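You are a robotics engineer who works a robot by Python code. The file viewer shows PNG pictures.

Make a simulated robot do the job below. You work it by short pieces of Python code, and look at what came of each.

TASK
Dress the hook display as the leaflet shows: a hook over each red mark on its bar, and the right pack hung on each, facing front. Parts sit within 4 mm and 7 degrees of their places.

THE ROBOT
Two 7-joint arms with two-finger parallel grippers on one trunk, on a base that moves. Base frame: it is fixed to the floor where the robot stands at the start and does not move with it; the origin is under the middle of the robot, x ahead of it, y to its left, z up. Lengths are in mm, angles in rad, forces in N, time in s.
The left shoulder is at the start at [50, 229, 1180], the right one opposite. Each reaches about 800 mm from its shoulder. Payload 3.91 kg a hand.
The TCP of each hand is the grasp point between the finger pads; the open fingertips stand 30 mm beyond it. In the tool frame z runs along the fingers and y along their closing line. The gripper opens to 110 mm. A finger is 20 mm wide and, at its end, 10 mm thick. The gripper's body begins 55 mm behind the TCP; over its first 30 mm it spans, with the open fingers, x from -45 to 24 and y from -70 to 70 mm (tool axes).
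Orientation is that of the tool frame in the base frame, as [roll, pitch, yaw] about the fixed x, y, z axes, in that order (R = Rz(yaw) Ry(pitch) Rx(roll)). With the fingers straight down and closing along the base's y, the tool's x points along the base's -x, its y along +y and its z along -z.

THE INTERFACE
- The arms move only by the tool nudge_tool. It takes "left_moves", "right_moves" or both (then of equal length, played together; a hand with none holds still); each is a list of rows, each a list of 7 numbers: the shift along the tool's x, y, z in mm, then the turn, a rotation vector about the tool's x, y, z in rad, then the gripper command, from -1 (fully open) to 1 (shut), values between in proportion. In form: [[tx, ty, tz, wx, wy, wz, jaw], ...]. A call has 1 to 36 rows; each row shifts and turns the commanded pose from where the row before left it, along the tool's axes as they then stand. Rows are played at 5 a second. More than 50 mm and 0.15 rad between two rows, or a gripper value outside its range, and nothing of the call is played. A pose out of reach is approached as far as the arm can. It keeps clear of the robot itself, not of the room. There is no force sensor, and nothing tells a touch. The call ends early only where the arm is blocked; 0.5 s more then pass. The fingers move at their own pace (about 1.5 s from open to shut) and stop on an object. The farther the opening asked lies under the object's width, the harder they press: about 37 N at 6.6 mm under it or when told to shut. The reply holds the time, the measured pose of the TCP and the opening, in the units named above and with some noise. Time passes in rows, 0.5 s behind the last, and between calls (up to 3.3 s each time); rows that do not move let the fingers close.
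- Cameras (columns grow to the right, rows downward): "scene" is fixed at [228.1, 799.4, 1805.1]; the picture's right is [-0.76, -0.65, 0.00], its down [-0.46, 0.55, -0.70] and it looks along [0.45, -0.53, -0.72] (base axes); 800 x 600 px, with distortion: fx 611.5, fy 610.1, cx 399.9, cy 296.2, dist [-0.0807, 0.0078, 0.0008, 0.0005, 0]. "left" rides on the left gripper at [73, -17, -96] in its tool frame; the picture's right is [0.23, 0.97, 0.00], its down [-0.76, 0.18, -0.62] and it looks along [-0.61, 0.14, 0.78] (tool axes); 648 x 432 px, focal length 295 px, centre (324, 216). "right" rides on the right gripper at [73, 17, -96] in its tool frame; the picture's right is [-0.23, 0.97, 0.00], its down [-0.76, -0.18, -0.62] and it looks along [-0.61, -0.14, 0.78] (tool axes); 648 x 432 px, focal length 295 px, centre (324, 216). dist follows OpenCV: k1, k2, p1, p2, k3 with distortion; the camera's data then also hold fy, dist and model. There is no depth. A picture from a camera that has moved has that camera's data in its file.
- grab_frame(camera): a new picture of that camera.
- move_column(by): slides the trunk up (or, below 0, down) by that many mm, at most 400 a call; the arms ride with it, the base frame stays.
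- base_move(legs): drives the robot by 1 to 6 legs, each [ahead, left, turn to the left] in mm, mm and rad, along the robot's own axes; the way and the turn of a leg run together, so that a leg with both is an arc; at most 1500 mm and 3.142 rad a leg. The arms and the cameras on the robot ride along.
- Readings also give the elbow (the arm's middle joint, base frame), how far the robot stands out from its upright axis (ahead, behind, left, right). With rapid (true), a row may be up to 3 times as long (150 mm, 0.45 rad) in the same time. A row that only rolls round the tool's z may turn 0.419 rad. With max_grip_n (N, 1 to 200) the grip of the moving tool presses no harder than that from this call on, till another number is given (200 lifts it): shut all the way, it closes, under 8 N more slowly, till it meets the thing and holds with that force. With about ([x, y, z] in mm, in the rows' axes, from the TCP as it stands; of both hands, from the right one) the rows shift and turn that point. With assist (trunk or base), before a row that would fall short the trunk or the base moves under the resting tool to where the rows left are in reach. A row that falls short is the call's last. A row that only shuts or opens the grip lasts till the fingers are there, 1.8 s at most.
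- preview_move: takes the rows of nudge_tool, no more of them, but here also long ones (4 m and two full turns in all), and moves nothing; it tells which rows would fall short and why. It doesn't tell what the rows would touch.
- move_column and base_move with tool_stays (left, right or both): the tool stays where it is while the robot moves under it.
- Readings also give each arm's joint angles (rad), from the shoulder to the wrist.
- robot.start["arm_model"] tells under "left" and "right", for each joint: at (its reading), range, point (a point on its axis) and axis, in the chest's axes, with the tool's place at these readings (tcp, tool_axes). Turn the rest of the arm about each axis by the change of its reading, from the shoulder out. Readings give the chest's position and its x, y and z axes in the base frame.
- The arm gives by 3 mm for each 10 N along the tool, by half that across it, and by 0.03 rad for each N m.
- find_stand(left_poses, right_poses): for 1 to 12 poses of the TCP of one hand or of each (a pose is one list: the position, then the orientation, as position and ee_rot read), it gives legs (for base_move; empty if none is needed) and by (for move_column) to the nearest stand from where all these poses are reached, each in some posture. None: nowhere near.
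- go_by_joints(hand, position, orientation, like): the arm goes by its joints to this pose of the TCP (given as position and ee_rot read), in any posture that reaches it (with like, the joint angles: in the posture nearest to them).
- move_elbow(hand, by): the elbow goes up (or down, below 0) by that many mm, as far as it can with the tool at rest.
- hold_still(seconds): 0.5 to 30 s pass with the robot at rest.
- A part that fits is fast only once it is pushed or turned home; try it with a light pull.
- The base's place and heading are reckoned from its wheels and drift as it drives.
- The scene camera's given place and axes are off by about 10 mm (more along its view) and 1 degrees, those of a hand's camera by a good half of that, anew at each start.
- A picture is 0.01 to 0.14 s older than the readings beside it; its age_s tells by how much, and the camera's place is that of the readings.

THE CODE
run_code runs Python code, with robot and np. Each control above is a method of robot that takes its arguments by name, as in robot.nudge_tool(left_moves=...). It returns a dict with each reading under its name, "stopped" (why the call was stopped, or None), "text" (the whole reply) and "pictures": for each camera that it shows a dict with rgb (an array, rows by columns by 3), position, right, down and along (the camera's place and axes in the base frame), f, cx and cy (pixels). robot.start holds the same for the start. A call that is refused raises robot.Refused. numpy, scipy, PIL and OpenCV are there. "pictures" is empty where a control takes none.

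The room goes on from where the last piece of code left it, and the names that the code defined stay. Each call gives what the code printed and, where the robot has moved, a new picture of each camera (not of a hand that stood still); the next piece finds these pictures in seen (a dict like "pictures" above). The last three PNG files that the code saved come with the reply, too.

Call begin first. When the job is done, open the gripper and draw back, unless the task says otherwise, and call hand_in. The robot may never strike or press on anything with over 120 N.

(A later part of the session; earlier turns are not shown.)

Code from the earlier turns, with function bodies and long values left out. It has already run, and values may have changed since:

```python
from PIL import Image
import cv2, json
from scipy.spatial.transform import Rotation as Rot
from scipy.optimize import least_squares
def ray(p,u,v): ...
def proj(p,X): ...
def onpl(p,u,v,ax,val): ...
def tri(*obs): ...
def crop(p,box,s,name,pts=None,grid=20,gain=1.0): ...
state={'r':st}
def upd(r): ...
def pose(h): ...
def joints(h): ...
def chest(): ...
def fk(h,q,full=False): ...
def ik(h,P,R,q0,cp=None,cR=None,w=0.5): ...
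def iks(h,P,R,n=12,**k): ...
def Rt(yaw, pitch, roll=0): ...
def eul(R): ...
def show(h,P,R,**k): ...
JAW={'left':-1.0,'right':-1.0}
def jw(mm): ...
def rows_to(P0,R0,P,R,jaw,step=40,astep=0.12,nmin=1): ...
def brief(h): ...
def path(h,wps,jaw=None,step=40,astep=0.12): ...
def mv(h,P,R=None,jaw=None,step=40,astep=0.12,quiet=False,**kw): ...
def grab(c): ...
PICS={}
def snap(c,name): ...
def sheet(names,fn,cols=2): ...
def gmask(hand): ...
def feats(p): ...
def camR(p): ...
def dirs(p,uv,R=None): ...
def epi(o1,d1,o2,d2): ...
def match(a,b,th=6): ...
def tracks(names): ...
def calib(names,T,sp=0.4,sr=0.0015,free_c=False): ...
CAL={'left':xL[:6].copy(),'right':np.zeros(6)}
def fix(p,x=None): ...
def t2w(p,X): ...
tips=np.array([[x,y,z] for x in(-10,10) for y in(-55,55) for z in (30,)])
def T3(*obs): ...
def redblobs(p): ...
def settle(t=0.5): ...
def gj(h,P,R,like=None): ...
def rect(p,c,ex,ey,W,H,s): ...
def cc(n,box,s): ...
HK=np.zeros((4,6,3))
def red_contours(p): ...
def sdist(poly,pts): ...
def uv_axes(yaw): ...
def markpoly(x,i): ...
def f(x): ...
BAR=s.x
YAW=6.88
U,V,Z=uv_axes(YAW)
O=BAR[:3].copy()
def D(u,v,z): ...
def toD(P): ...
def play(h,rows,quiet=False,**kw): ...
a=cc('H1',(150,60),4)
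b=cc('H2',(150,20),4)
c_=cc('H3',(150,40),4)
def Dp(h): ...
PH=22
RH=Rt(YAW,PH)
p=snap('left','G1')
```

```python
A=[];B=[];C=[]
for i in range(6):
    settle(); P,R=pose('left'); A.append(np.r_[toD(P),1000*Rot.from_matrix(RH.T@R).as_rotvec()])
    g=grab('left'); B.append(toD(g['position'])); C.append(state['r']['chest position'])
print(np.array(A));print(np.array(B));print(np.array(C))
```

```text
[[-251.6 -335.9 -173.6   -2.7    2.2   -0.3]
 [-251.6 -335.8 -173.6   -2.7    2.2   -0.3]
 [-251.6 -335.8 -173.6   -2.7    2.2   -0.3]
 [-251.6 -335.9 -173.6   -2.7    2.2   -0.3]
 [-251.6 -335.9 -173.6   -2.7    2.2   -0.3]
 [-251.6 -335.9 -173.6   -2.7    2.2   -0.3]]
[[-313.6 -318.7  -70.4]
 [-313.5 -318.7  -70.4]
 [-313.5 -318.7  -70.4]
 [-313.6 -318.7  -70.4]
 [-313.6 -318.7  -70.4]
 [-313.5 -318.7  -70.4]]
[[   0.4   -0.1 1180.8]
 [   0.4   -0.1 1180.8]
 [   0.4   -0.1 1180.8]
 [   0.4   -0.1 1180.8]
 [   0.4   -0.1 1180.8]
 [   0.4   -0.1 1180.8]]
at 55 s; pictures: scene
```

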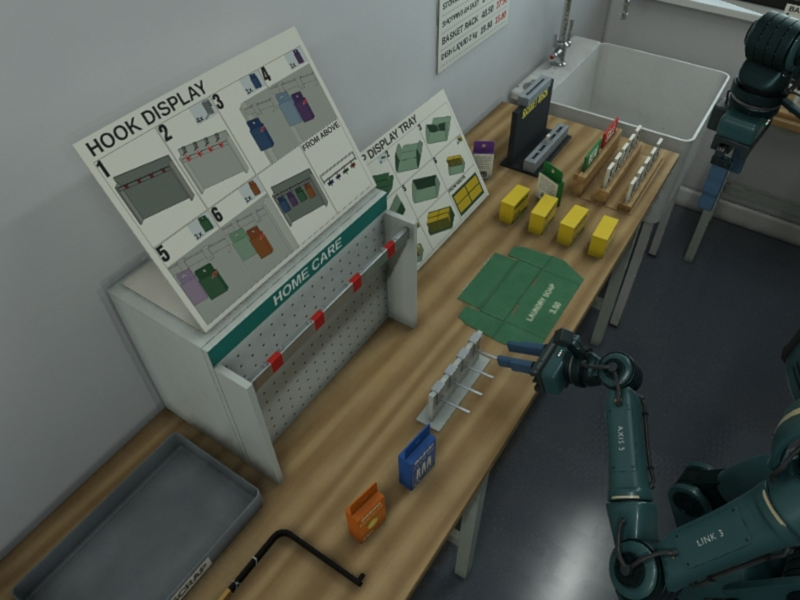

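```python
def fine(h,P,R,tol=0.5,n=3,step=10):
    for i in range(n):
        P0,R0=pose(h);e=np.linalg.norm(P-P0);a=np.linalg.norm(Rot.from_matrix(R0.T@R).as_rotvec())
        if e<tol and a<0.004: break
        mv(h,P,R,step=step,quiet=True)
    P0,R0=pose(h);print('fine err',toD(P0)-toD(P),1000*Rot.from_matrix(R.T@R0).as_rotvec(),'open',state['r'][h+'_opening'])
mv('left',D(-225,-337.2,-203),RH,step=12,jaw=jw(22))
fine('left',D(-206,-337.2,-210.3),RH,step=6)
p=snap('left','G2')
crop(p,(220,20,440,270),5,'a.png',pts=proj(fix(p),HK[3]))
```

```text
t 56.1 left P [560.2 153.6 915.8] z [0.916, 0.119, -0.384] y [0.128, -0.992, -0.003] open 22.3 q [0.43, 0.43, -0.77, 1.85, -0.36, -1.17, -2.09] elb [183.7, 346.5, 926.3] chest [0.5, -0.1, 1180.8]
fine err [-1.  -0.4 -1. ] [2.6 2.2 0.4] open 22.3
at 58 s; pictures: scene, left, a.png
```

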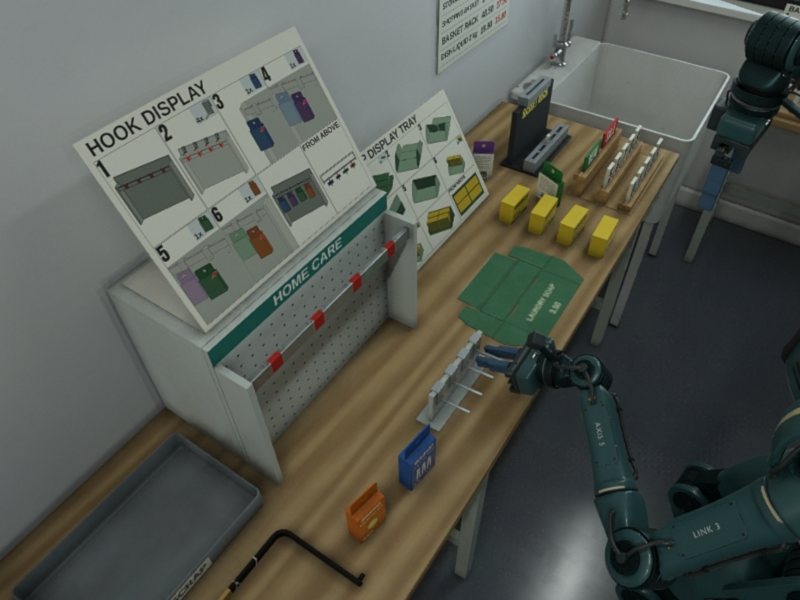

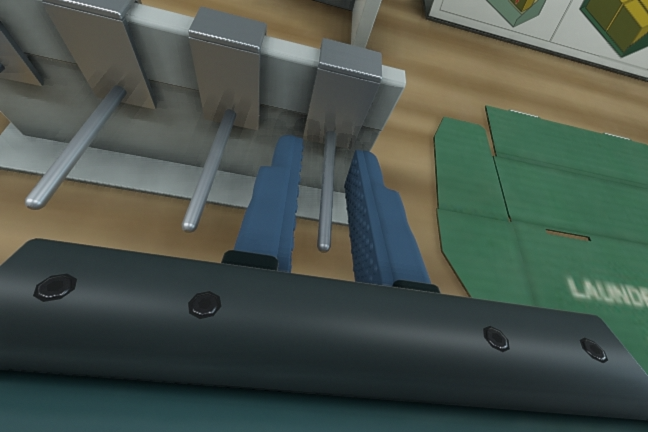

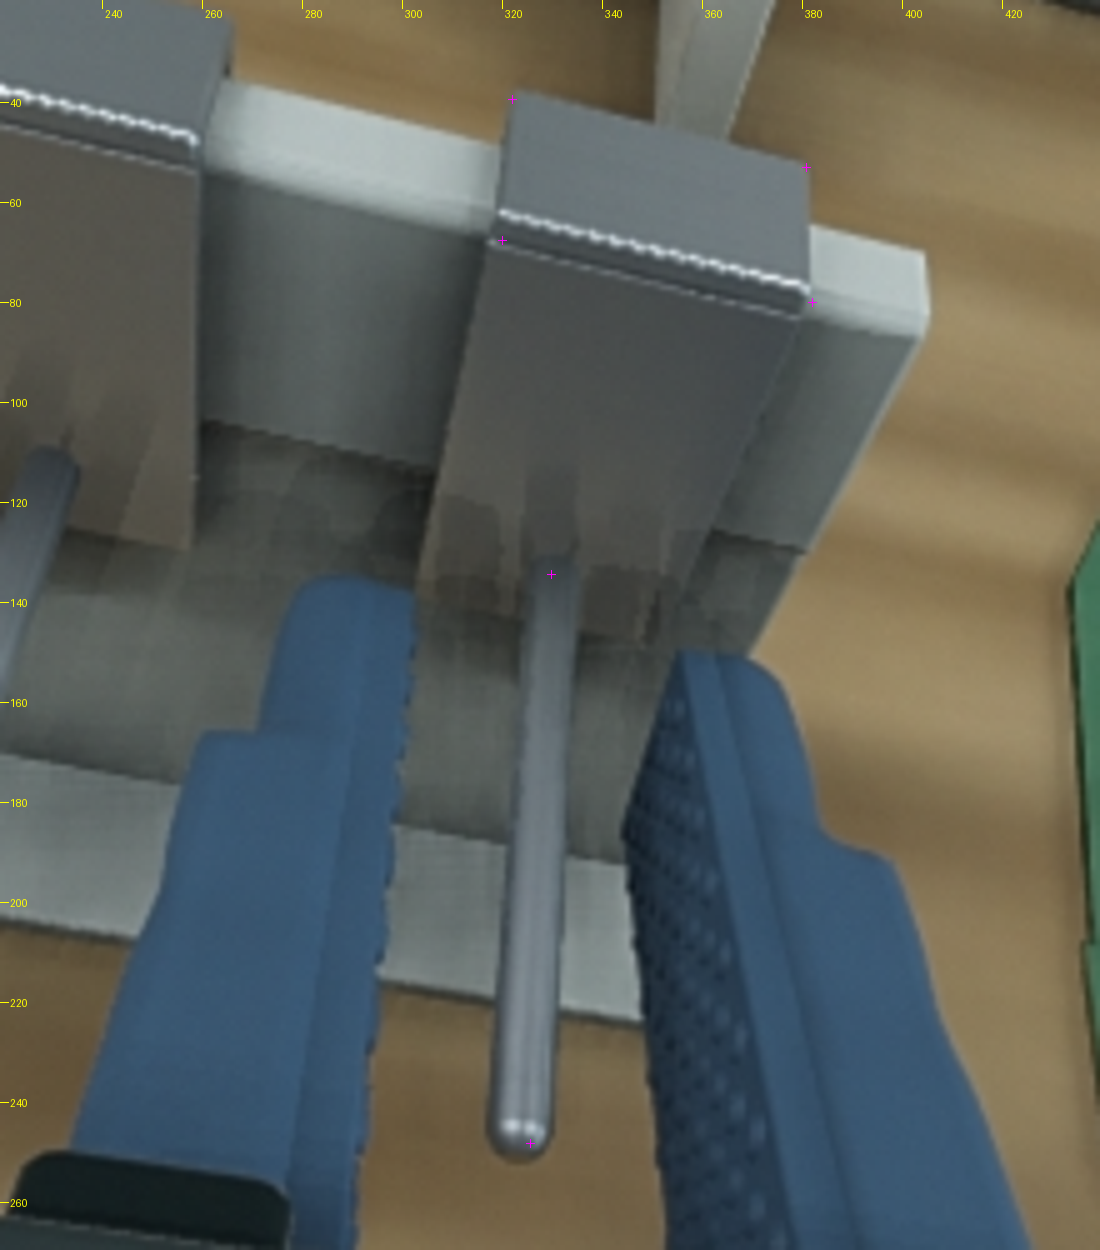

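```python
def grip(h,j,n=1,**kw): return play(h,[[0,0,0,0,0,0,float(j)]]*n,**kw)
play('left',[[0,0,0,0,0,0,jw(w)] for w in (16,12,8,5)]+[[0,0,0,0,0,0,1.0]]*3)
print(Dp('left'))
p=snap('left','G3')
crop(p,(220,20,440,270),5,'a.png',pts=proj(fix(p),HK[3]))
```

```text
t 60.2 left P [576.7 154.5 909.9] z [0.92, 0.107, -0.377] y [0.116, -0.993, 0.002] open 3.8 q [0.46, 0.41, -0.77, 1.78, -0.36, -1.1, -2.08] elb [190.3, 340.1, 927.1] chest [0.4, -0.1, 1180.8]
[-206.8 -338.1 -209. ]
at 60 s; pictures: scene, left, a.png
```

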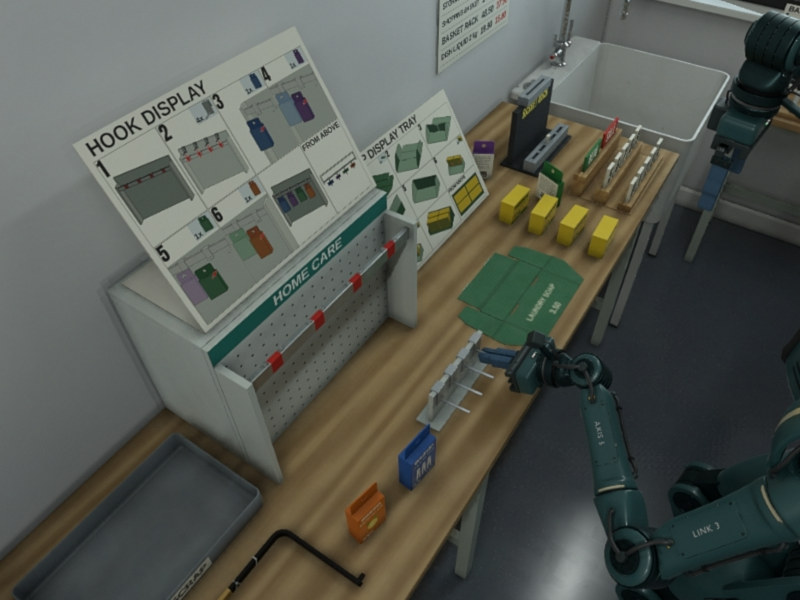

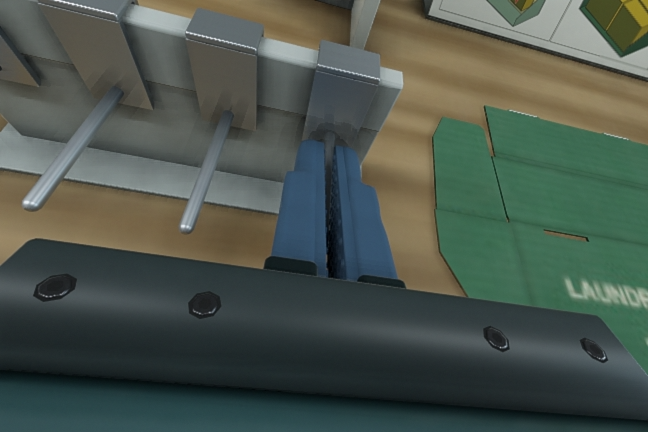

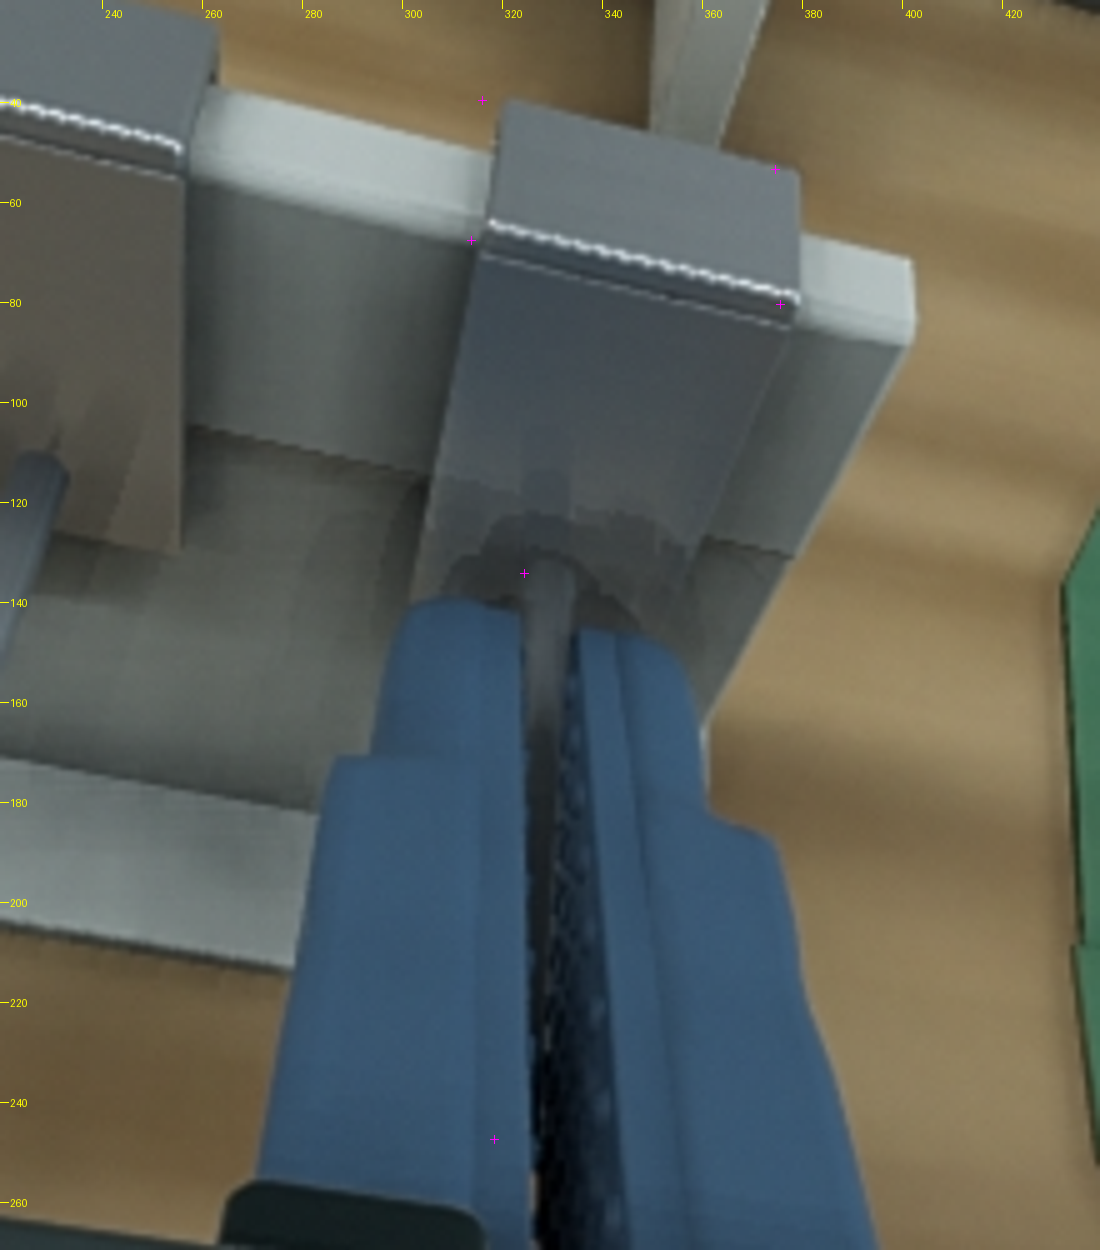

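```python
MD=np.array([U,V,Z]).T
def rel(h,d,step=5,jaw=None,quiet=True,**kw):
    P,R=pose(h)
    r=play(h,rows_to(P,R,P+MD@np.array(d,float),R,JAW[h] if jaw is None else jaw,step),quiet,**kw)
    print('rel',d,'->',Dp(h),'open',r[h+'_opening'])
    return r
rel('left',[0,0,10],step=2.5); snap('left','G4')
rel('left',[0,0,35],step=5); p=snap('left','G5')
ims=[np.array(crop(PICS[n],(260,20,430,170),4,'a.png',grid=0)) for n in('G3','G4','G5')]
Image.fromarray(np.hstack(ims)).save('a.png')
```

```text
rel [0, 0, 10] -> [-205.6 -338.4 -200.7] open 3.8
rel [0, 0, 35] -> [-205.8 -339.2 -165.1] open 3.8
at 63 s; pictures: scene, left
```

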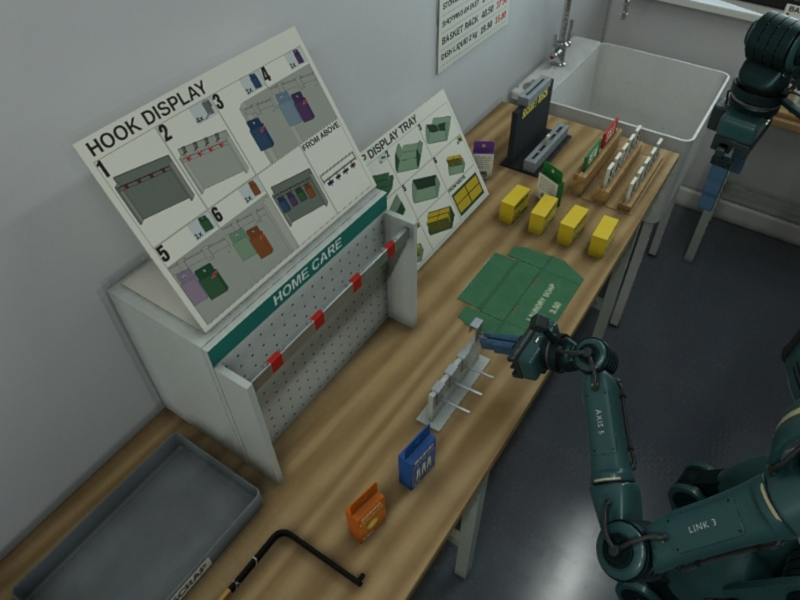

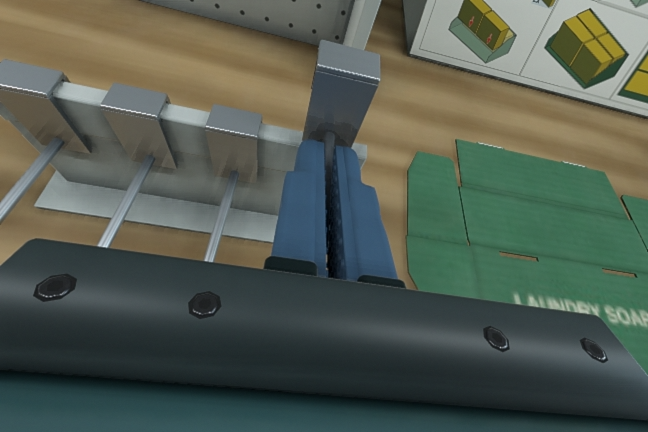

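```python
ims=[np.array(crop(PICS[n],(270,25,400,165),4,'t.png',grid=0)) for n in('G3','G4','G5')]
Image.fromarray(np.hstack(ims)).save('a.png')
mv('left',D(-170,-320,-10),RH,step=25)
for P,R in (([560,-120,1250],Rt(20,10)),([630,30,1140],Rt(80,5))):
    print(P);show('right',P,R)
print(joints('right'))
```

```text
t 65.0 left P [ 610.   177.6 1109.5] z [0.921, 0.108, -0.374] y [0.116, -0.993, -0.003] open 3.8 q [0.86, 0.41, -0.63, 1.88, 0.04, -1.44, -2.38] elb [277.9, 342.1, 1002.9] chest [0.4, -0.1, 1181.0]
[560, -120, 1250]
right [1.25, 0.69, -0.82, 2.05, 0.56, -1.16, -2.34] marg 0.47 elbow [ 290.4 -415.  1114.9] wrist [ 384.2 -184.  1283. ]
right [1.58, 0.84, -1.23, 2.05, 0.6, -1.0, -2.07] marg 0.47 elbow [ 272.  -446.6 1189. ] wrist [ 384.2 -184.  1283. ]
right [1.49, 0.81, -1.12, 2.05, -2.54, 1.04, 1.01] marg 0.32 elbow [ 276.8 -441.5 1171.2] wrist [ 384.2 -184.  1283.1]
right [1.06, 0.49, -0.54, 2.05, -2.65, 1.29, 0.56] marg 0.22 elbow [ 301.  -366.4 1059.1] wrist [ 384.2 -184.  1283.1]
right [0.86, -0.2, -0.02, 2.05, 0.16, -1.54, 2.99] marg 0.01 elbow [ 292.8 -166.4  997.1] wrist [ 384.2 -184.  1283. ]
[630, 30, 1140]
right [1.65, 0.35, -1.83, 1.02, 0.23, 0.75, -1.71] marg 0.73 elbow [ 347.4 -318.1 1199.8] wrist [ 597.2 -156.4 1156.6]
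right [1.28, 0.31, -1.05, 1.02, -0.77, 0.85, -1.22] marg 0.71 elbow [ 341.6 -306.1 1105.1] wrist [ 597.2 -156.4 1156.6]
right [1.15, 0.19, -0.69, 1.02, -1.16, 1.0, -1.09] marg 0.60 elbow [ 336.  -276.4 1068.4] wrist [ 597.2 -156.4 1156.7]
right [1.12, 0.16, -0.61, 1.02, 1.89, -1.04, 2.07] marg 0.56 elbow [ 334.5 -267.5 1061.3] wrist [ 597.1 -156.4 1156.6]
right [1.82, 0.28, -2.2, 1.02, -2.44, -0.83, 1.21] marg 0.37 elbow [ 346.7 -298.8 1242.8] wrist [ 597.1 -156.4 1156.6]
right [1.02, -0.13, -0.04, 1.02, 1.32, -1.36, 2.08] marg 0.27 elbow [ 322.9 -188.3 1037.5] wrist [ 597.1 -156.4 1156.6]
[ 2.3  0.3 -1.4  1.4 -0.9  2.  -1.8]
at 65 s; pictures: scene, left, t.png, a.png
```

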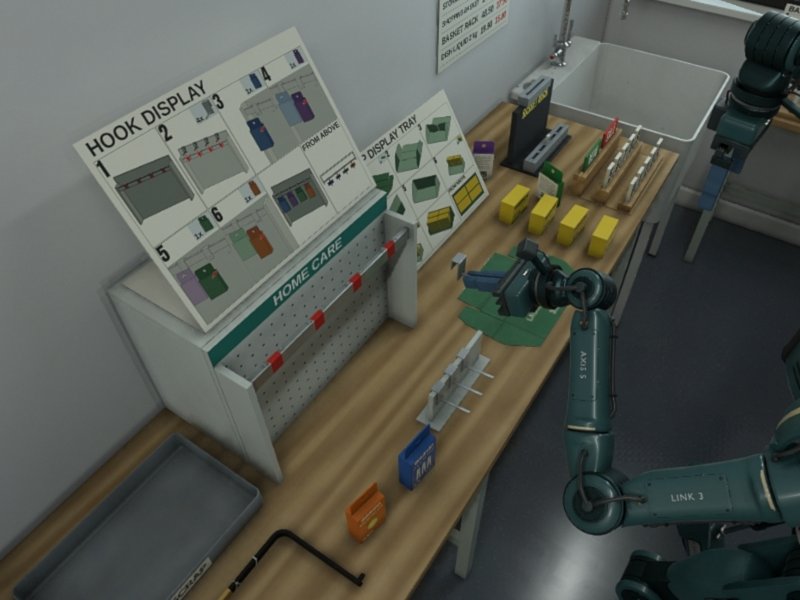

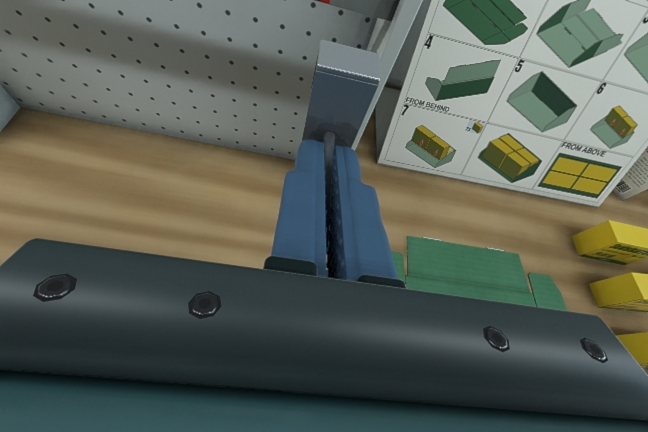

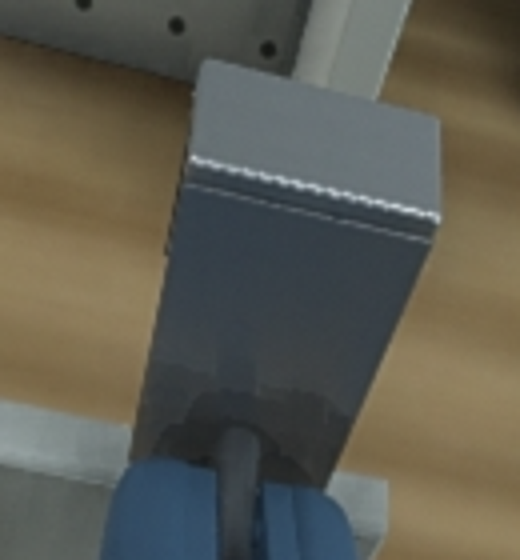

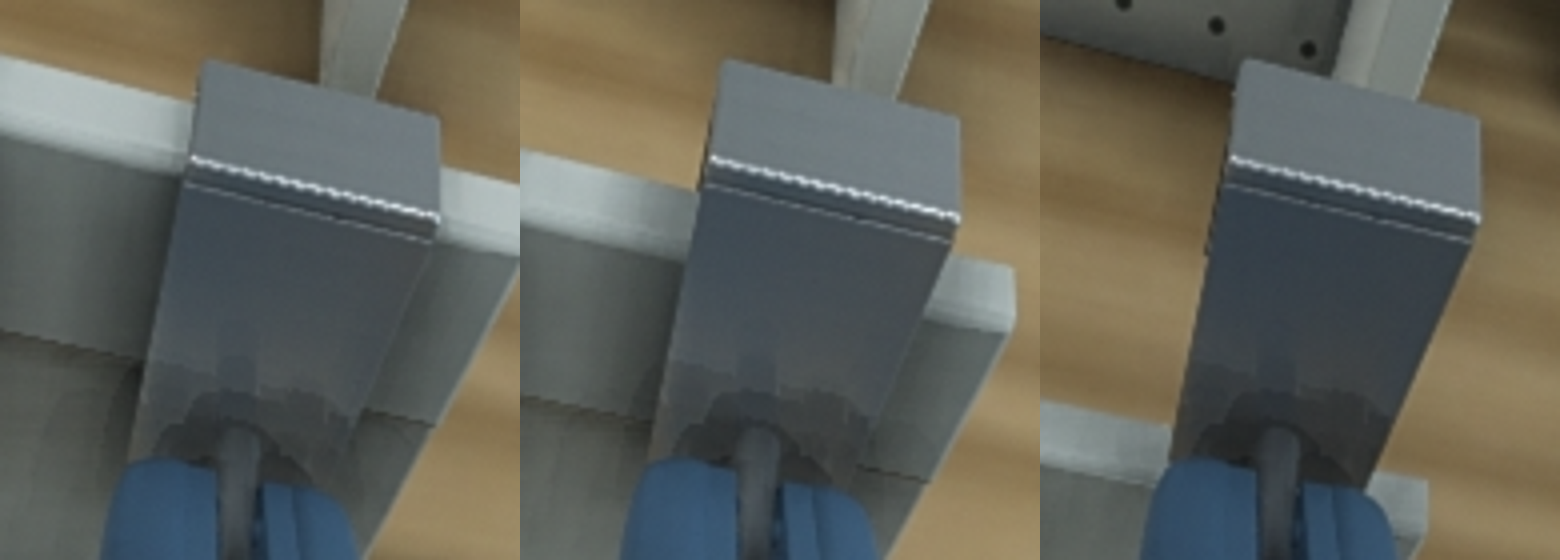

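```python
gj('right',[540,-180,1280],Rt(10,10),[1.25, 0.69, -0.82, 2.05, 0.56, -1.16, -2.34])
settle(); snap('right','R1')
mv('right',[640,-330,1200],Rt(10,15)); snap('right','R2')
sheet(['R1','R2'],'a.png')
```

```text
t 69.3 right P [ 540.9 -179.9 1280.8] z [0.969, 0.175, -0.176] y [0.179, -0.984, 0.003] open 110.0 q [2.1, 0.98, -1.72, 2.12, 0.68, -1.0, -1.81] elb [214.8, -475.9, 1272.8] chest [-1.5, 0.9, 1181.4]
t 71.3 right P [ 638.3 -329.7 1199.5] z [0.952, 0.167, -0.256] y [0.171, -0.985, -0.004] open 110.0 q [1.95, 1.13, -1.86, 1.7, 0.86, -0.48, -2.22] elb [189.9, -498.6, 1232.1] chest [-1.5, 0.9, 1181.4]
at 71 s; pictures: scene, right, a.png
```

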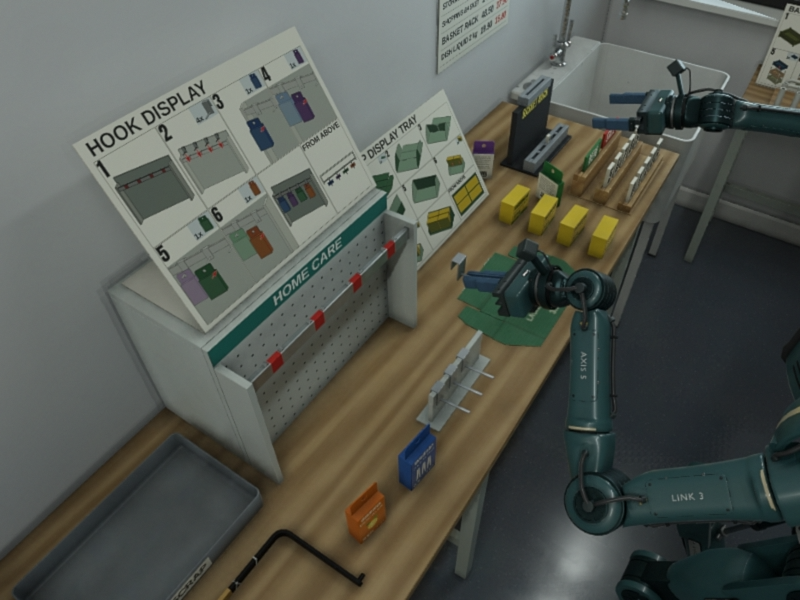

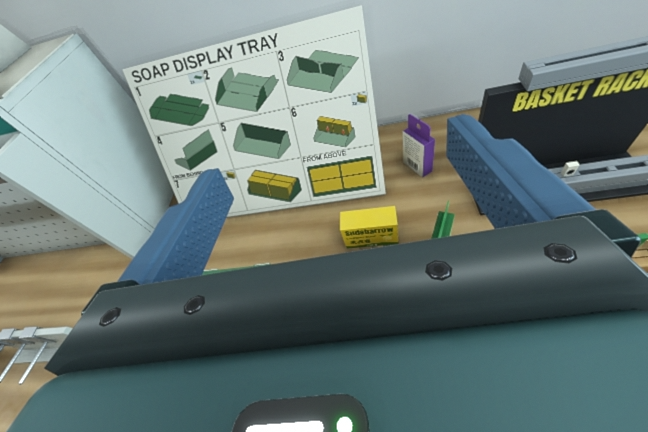

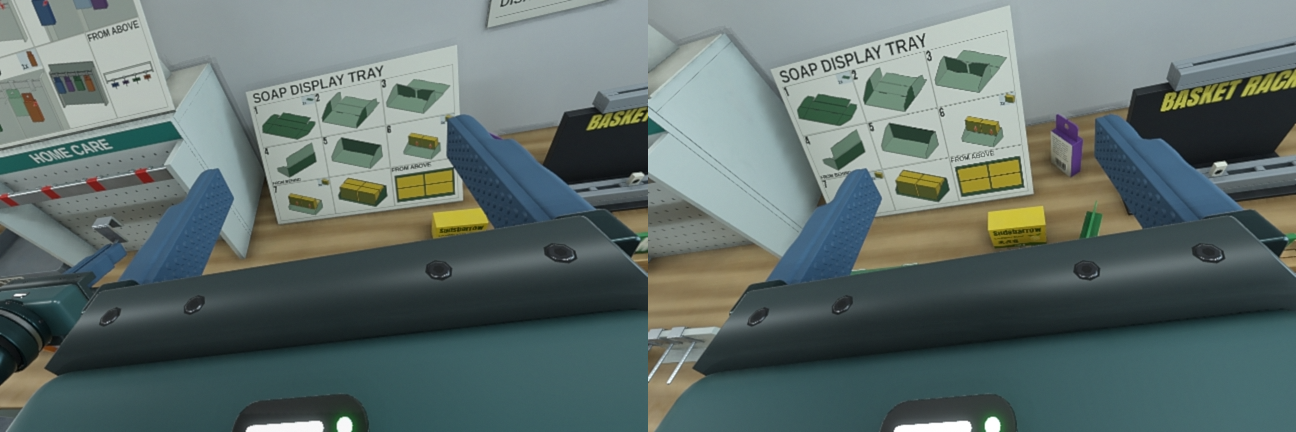

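```python
for nm,P,R in [('R3',[700,-380,1120],Rt(15,20,25)),('R4',[690,-230,1080],Rt(-20,15,-20)),('R5',[680,-120,1060],Rt(-10,0,10)),('R6',[660,-150,1130],Rt(25,10,-25)),('R7',[650,-40,1150],Rt(50,5,0))]:
    mv('right',P,R); settle(); snap('right',nm)
mv('right',[655,70,1130],Rt(85,0)); settle(); p=snap('right','R8')
sheet(['R3','R4','R5','R6','R7','R8'],'a.png')
crop(p,(220,20,440,270),5,'b.png')
```

```text
t 73.0 right P [ 699.5 -381.2 1119.1] z [0.908, 0.24, -0.343] y [0.092, -0.913, -0.397] open 110.0 q [1.76, 1.0, -1.87, 1.26, 1.79, -0.25, -2.79] elb [230.7, -478.1, 1210.3] chest [-1.5, 1.0, 1181.4]
t 75.4 right P [ 690.6 -228.  1080.9] z [0.907, -0.336, -0.254] y [-0.244, -0.911, 0.333] open 110.0 q [1.71, 0.56, -1.95, 1.49, 0.31, -1.19, -1.7] elb [321.4, -374.2, 1211.0] chest [1.2, 0.5, 1183.9]
t 77.5 right P [ 679.7 -121.7 1058.9] z [0.986, -0.167, -0.002] y [-0.165, -0.97, -0.178] open 110.0 q [1.5, 0.4, -1.85, 1.48, -0.13, -1.27, -1.06] elb [343.3, -331.2, 1156.0] chest [-0.4, -0.7, 1178.2]
t 79.9 right P [ 658.9 -150.4 1129.4] z [0.891, 0.418, -0.176] y [0.452, -0.787, 0.419] open 110.0 q [1.93, 0.73, -2.14, 1.67, -0.12, -0.4, -1.55] elb [279.5, -423.1, 1256.9] chest [0.4, -1.0, 1183.3]
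t 81.9 right P [ 650.4  -39.5 1151.3] z [0.644, 0.76, -0.084] y [0.763, -0.647, -0.001] open 110.0 q [1.61, 0.62, -1.68, 1.46, -0.17, 0.03, -1.36] elb [312.1, -392.5, 1191.1] chest [0.5, -1.0, 1183.3]
t 84.1 right P [ 655.    71.  1130.1] z [0.085, 0.996, 0.001] y [0.996, -0.085, -0.004] open 110.0 q [1.44, 0.05, -1.4, 0.5, -0.19, 1.05, -1.61] elb [359.5, -225.3, 1144.6] chest [0.5, -1.5, 1183.3]
at 85 s; pictures: scene, right, a.png, b.png
```

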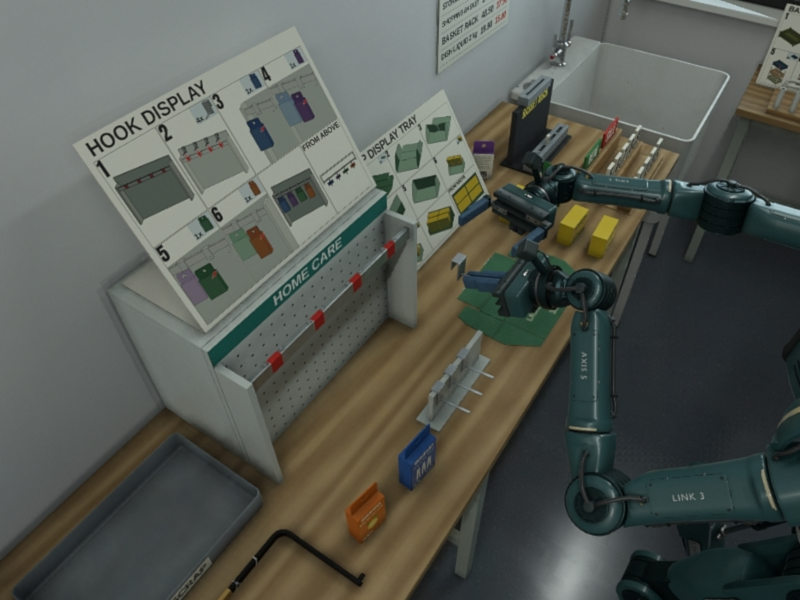

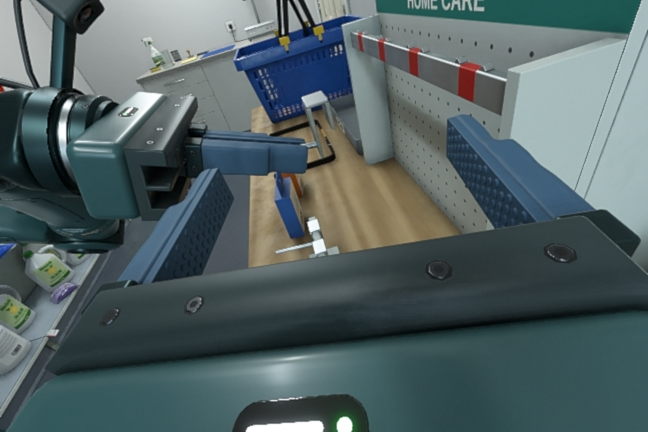

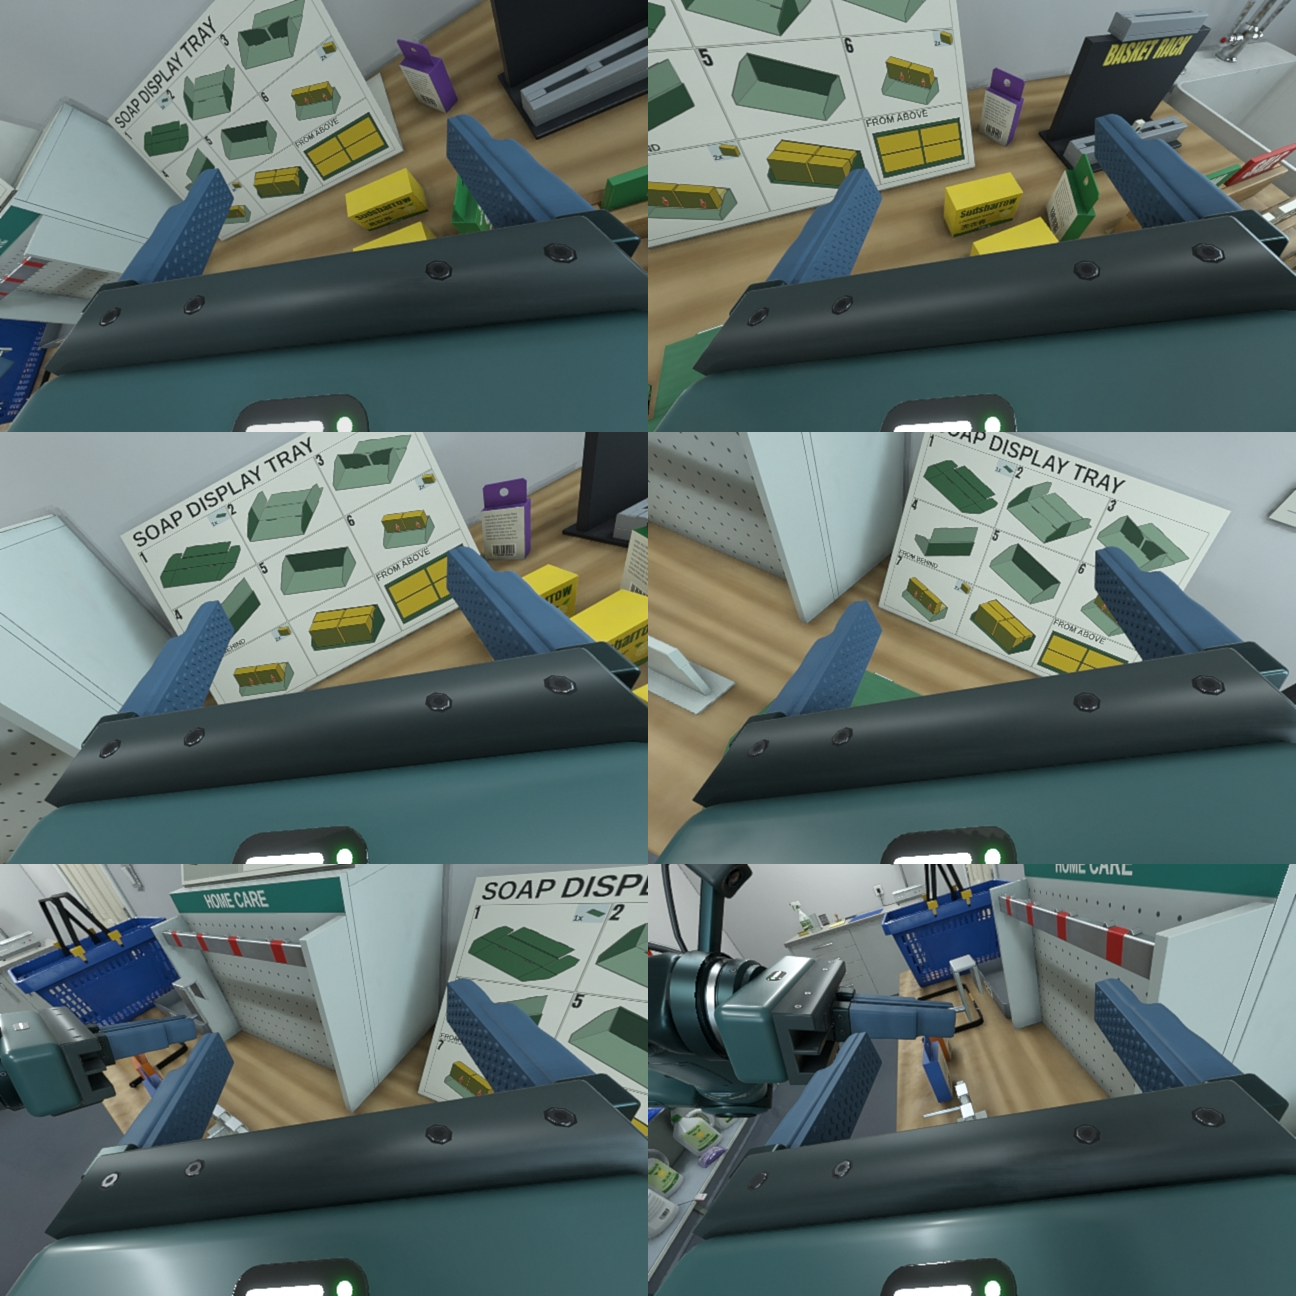

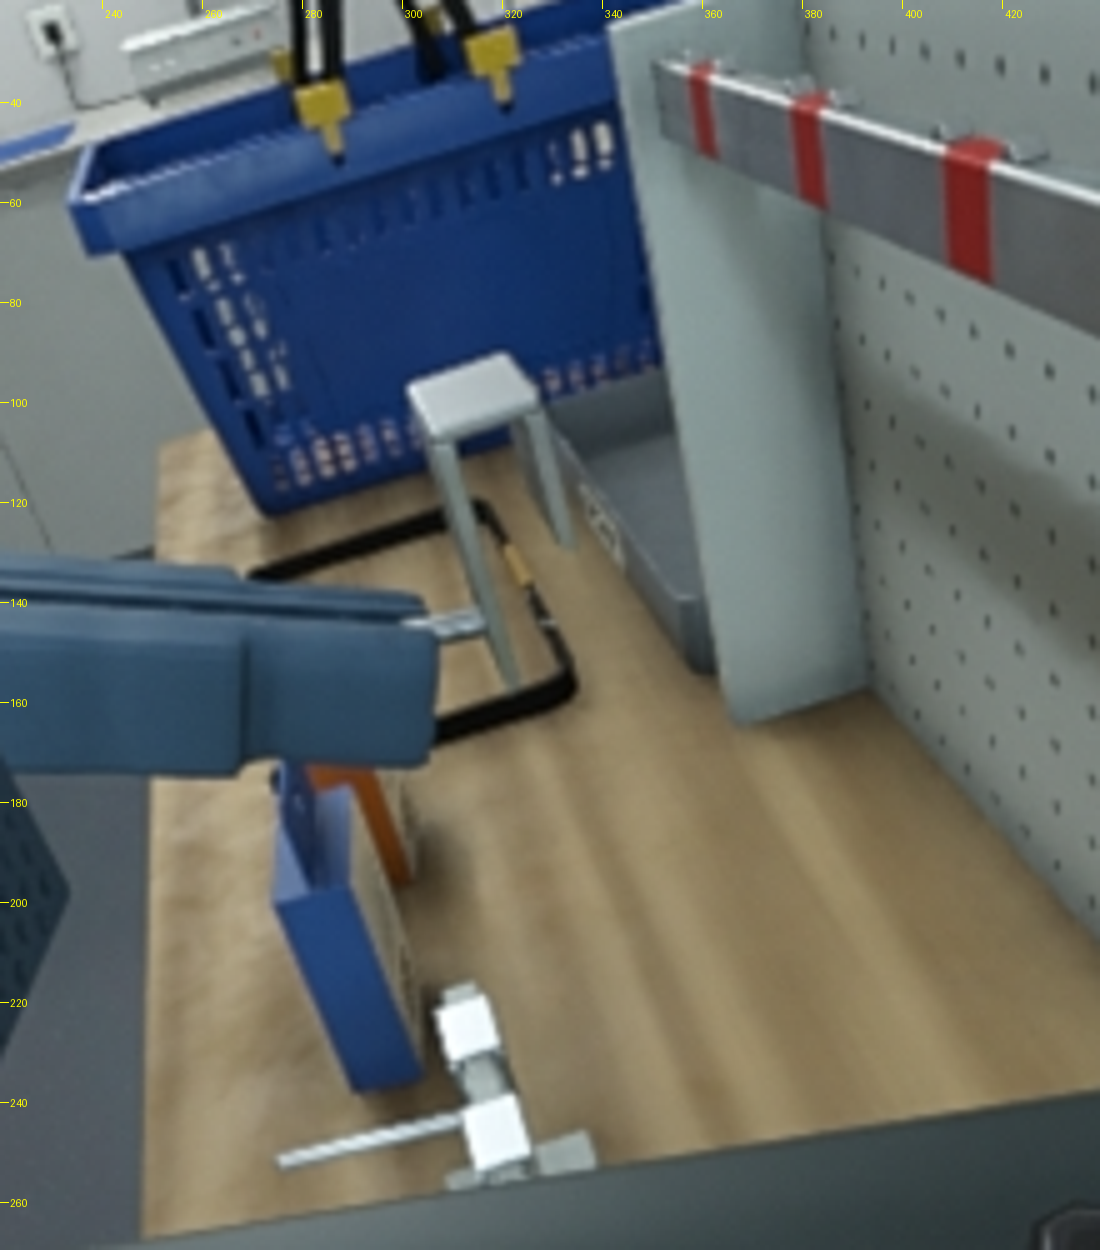

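```python
rn=['R1','R2','R3','R4','R5','R6','R7']
T=tracks(rn);print(len(T))
xR,XR=calib(rn,T,sp=0.6,sr=0.002); CAL['right']=xR[:6].copy()
p=PICS['R8'];print(proj(fix(p),t2w(p,tips)))
# average several frames for less grain
acc=np.mean([grab('right')['rgb'].astype(float) for i in range(4)],0).astype(np.uint8)
q=fix('R8');q['rgb']=acc
Pl,Rl=pose('left');print(toD(Pl))
c=Pl+U*45+Z*10-V*12
im=rect(q,c,U,-Z,60,70,16)
for k in range(0,70,5): cv2.line(im,(0,k*16),(15,k*16),(255,255,0),1);cv2.putText(im,str(45-k),(18,k*16+4),0,0.45,(255,255,0),1)
for k in range(0,60,5): cv2.line(im,(k*16,0),(k*16,15),(255,255,0),1);cv2.putText(im,str(15+k),(k*16,28),0,0.45,(255,255,0),1)
Image.fromarray(im).save('a.png')
```

```text
423
tracks 396 rms 0.5380509888550428
tracks 385 rms 0.28757331824032384
tracks 367 rms 0.216521779060546
dt [-1.6, 6.28, -1.71] dr [-0.0034, -0.0104, -0.0033] sd [0.7655, 1.1118, 1.2112, 0.0019, 0.0018, 0.0023]
[[ 0.2  0.   0.3 -1.3 -0.1 -0.4]
 [-0.4 -0.5  0.4  0.8 -0.4  1.4]
 [ 0.3  0.3 -0.3 -0.6 -0.4  0.4]
 [ 0.1 -0.6 -0.   1.  -0.7 -0.2]
 [-0.1  0.5  0.4  0.5  1.2  0.3]
 [ 0.1  0.6 -1.  -0.7  0.5 -0.3]
 [-0.2 -0.3  0.1  0.2 -0.5 -1.3]]
[[238.4 198. ]
 [448.2 157.1]
 [222.3 166.3]
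 [449.5 117.6]]
[-170.3 -317.8  -10.4]
at 85 s; pictures: a.png
```

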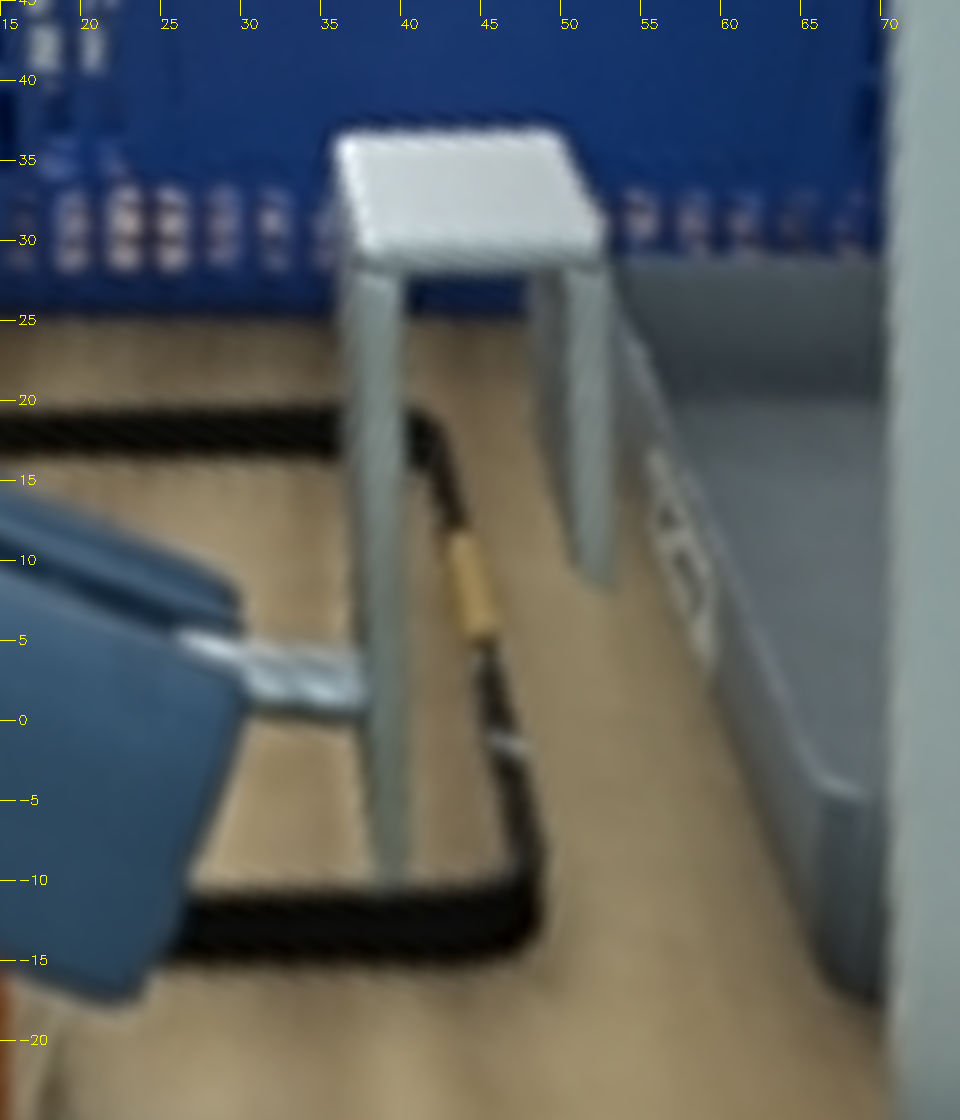

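```python
play('right',path('right',[([640,-60,1160],Rt(50,5)),([560,-230,1230],Rt(10,10))]))
def pl_hit(q,u,v,n,d):
    o,r=ray(q,u,v);return o+r*((d-o@n)/(r@n))
q=fix('G3');g=cc('G3',(220,20),5)
lines={'back':([(215,87),(490,152),(802,233),(910,259)],(10,0)),'front':([(187,173),(480,243),(800,322),(912,345)],(0,0)),'seam':([(190,425),(435,475),(702,537),(795,555)],(0,-25))}
def f(x):
    out=[]
    for k,(pts,(du,dz)) in lines.items():
        ab=proj(q,[D(x[0]+du,-280,x[1]+dz),D(x[0]+du,-360,x[1]+dz)]);d=ab[1]-ab[0];nn=np.array([-d[1],d[0]])/np.linalg.norm(d)
        out+=[(np.array(g(*pt)[1:])-ab[0])@nn for pt in pts]
    return out
s=least_squares(f,[-165.,-186.]);print('rail',s.x,s.fun,'cam',toD(q['position']),'tcp',toD(q['tcp']))
print('cam rel rail',toD(q['position'])[[0,2]]-s.x)
play('left',path('left',[(D(-110,-305,5),RH),(D(-68,-300,3),RH)],step=15))
p=snap('left','K1');print(Dp('left'),redblobs(p))
```

```text
t 87.5 right P [ 558.5 -229.9 1228.8] z [0.971, 0.166, -0.173] y [0.169, -0.986, 0.001] open 110.0 q [2.34, 1.05, -2.19, 2.11, 0.48, -0.75, -1.59] elb [178.9, -491.9, 1291.5] chest [0.1, 0.4, 1179.3]
rail [-160.  -189.6] [-0.5 -1.3 -0.9 -1.1  1.5  1.2  1.4  0.6 -0.1 -0.8 -0.  -0.5] cam [-265.6 -322.8 -116.2] tcp [-206.8 -338.1 -209. ]
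cam rel rail [-105.7   73.4]
t 89.7 left P [ 710.1  208.4 1121.1] z [0.923, 0.107, -0.371] y [0.117, -0.993, 0.004] open 3.8 q [1.03, 0.35, -0.61, 1.44, 0.12, -1.17, -2.48] elb [310.6, 323.3, 1042.8] chest [0.0, 0.3, 1179.3]
[ -67.9 -300.6    2.2] [([127.5, 52.2], 2773)]
at 90 s; pictures: scene, right, left
```

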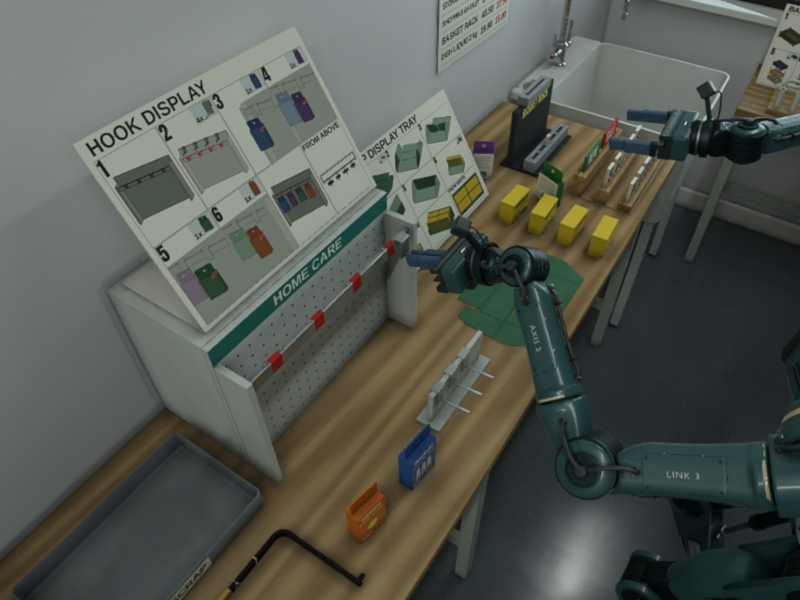

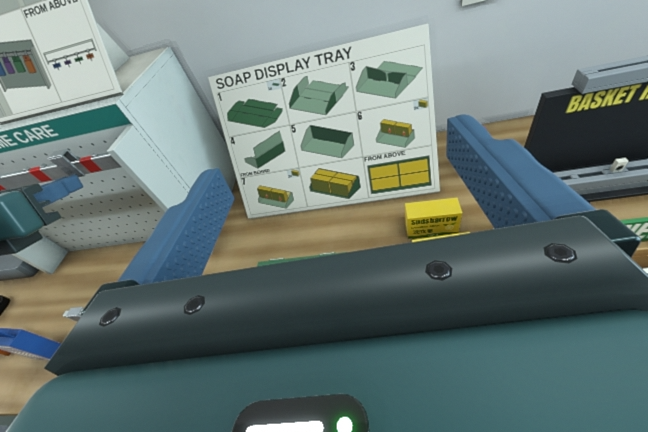

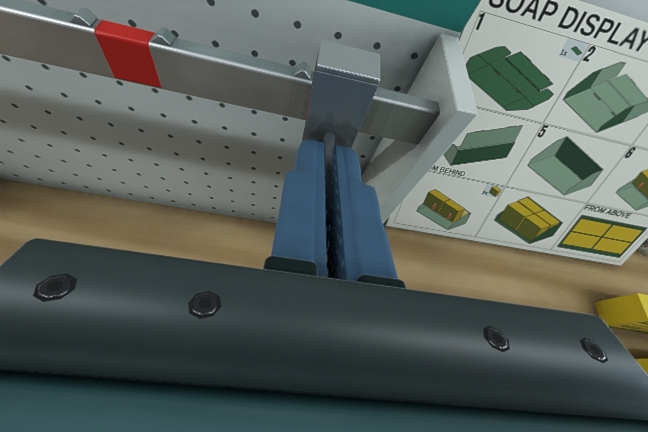

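```python
def darkblobs(p,mask=None):
    g=cv2.cvtColor(p['rgb'],cv2.COLOR_RGB2GRAY).astype(np.float32)
    bg=cv2.morphologyEx(g,cv2.MORPH_CLOSE,cv2.getStructuringElement(cv2.MORPH_ELLIPSE,(15,15)))
    d=(bg-g)/np.maximum(bg,1); m=((d>0.25)&(bg>55)).astype(np.uint8)
    n,l,s,c=cv2.connectedComponentsWithStats(m);out=[]
    for i in range(1,n):
        x,y,w,h,a=s[i]
        if a<4 or a>110 or w>14 or h>14 or a<0.5*w*h or x<2 or y<2 or x+w>646: continue
        ww=np.clip(d[y-1:y+h+1,x-1:x+w+1]-0.08,0,None);yy,xx=np.mgrid[y-1:y+h+1,x-1:x+w+1]
        if ww.shape!=yy.shape: continue
        col=p['rgb'][max(y-3,0):y+h+3,max(x-3,0):x+w+3].reshape(-1,3).mean(0)
        if col.max()-col.min()>0.2*col.mean(): continue
        out.append(((ww*xx).sum()/ww.sum(),(ww*yy).sum()/ww.sum()))
    return np.array(out)
def hits(q,uv,n,d):
    r=dirs(q,uv);o=q['position'];return o+r*((d-o@n)/(r@n))[:,None]
for ub in (50,52,54,56):
    al=[]
    for n in ['B1','B2','B3','L10']:
        q=fix(n);b=darkblobs(PICS[n]);b=b[gmask('left')[b[:,1].astype(int),b[:,0].astype(int)]>0]
        X=toD(hits(q,b,U,O@U+ub));X=X[(X[:,1]<50)&(X[:,1]>-350)&(X[:,2]<15)&(X[:,2]>-260)];al.append(X)
    X=np.vstack(al)
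    best=max(((abs(np.exp(2j*np.pi*X[:,1]/P_).mean())+abs(np.exp(2j*np.pi*X[:,2]/P_).mean()),P_) for P_ in np.arange(23,27,.05)))
    P_=best[1];print(ub,len(X),best,np.angle(np.exp(2j*np.pi*X[:,1]/P_).mean())*P_/2/np.pi,np.angle(np.exp(2j*np.pi*X[:,2]/P_).mean())*P_/2/np.pi)
```

```text
50 412 (np.float64(1.854387930704482), np.float64(24.600000000000023)) -1.043706121104736 -2.3030244155939577
52 412 (np.float64(1.9085327304417963), np.float64(24.750000000000025)) -0.4938840694022544 -3.383781018227045
54 410 (np.float64(1.9362692539673596), np.float64(24.900000000000027)) 0.06887334264883975 -4.454241807226883
56 401 (np.float64(1.938047773819931), np.float64(25.10000000000003)) 0.9545421254687746 -5.268855874789065
at 90 s; pictures: none, as the robot has not moved
```

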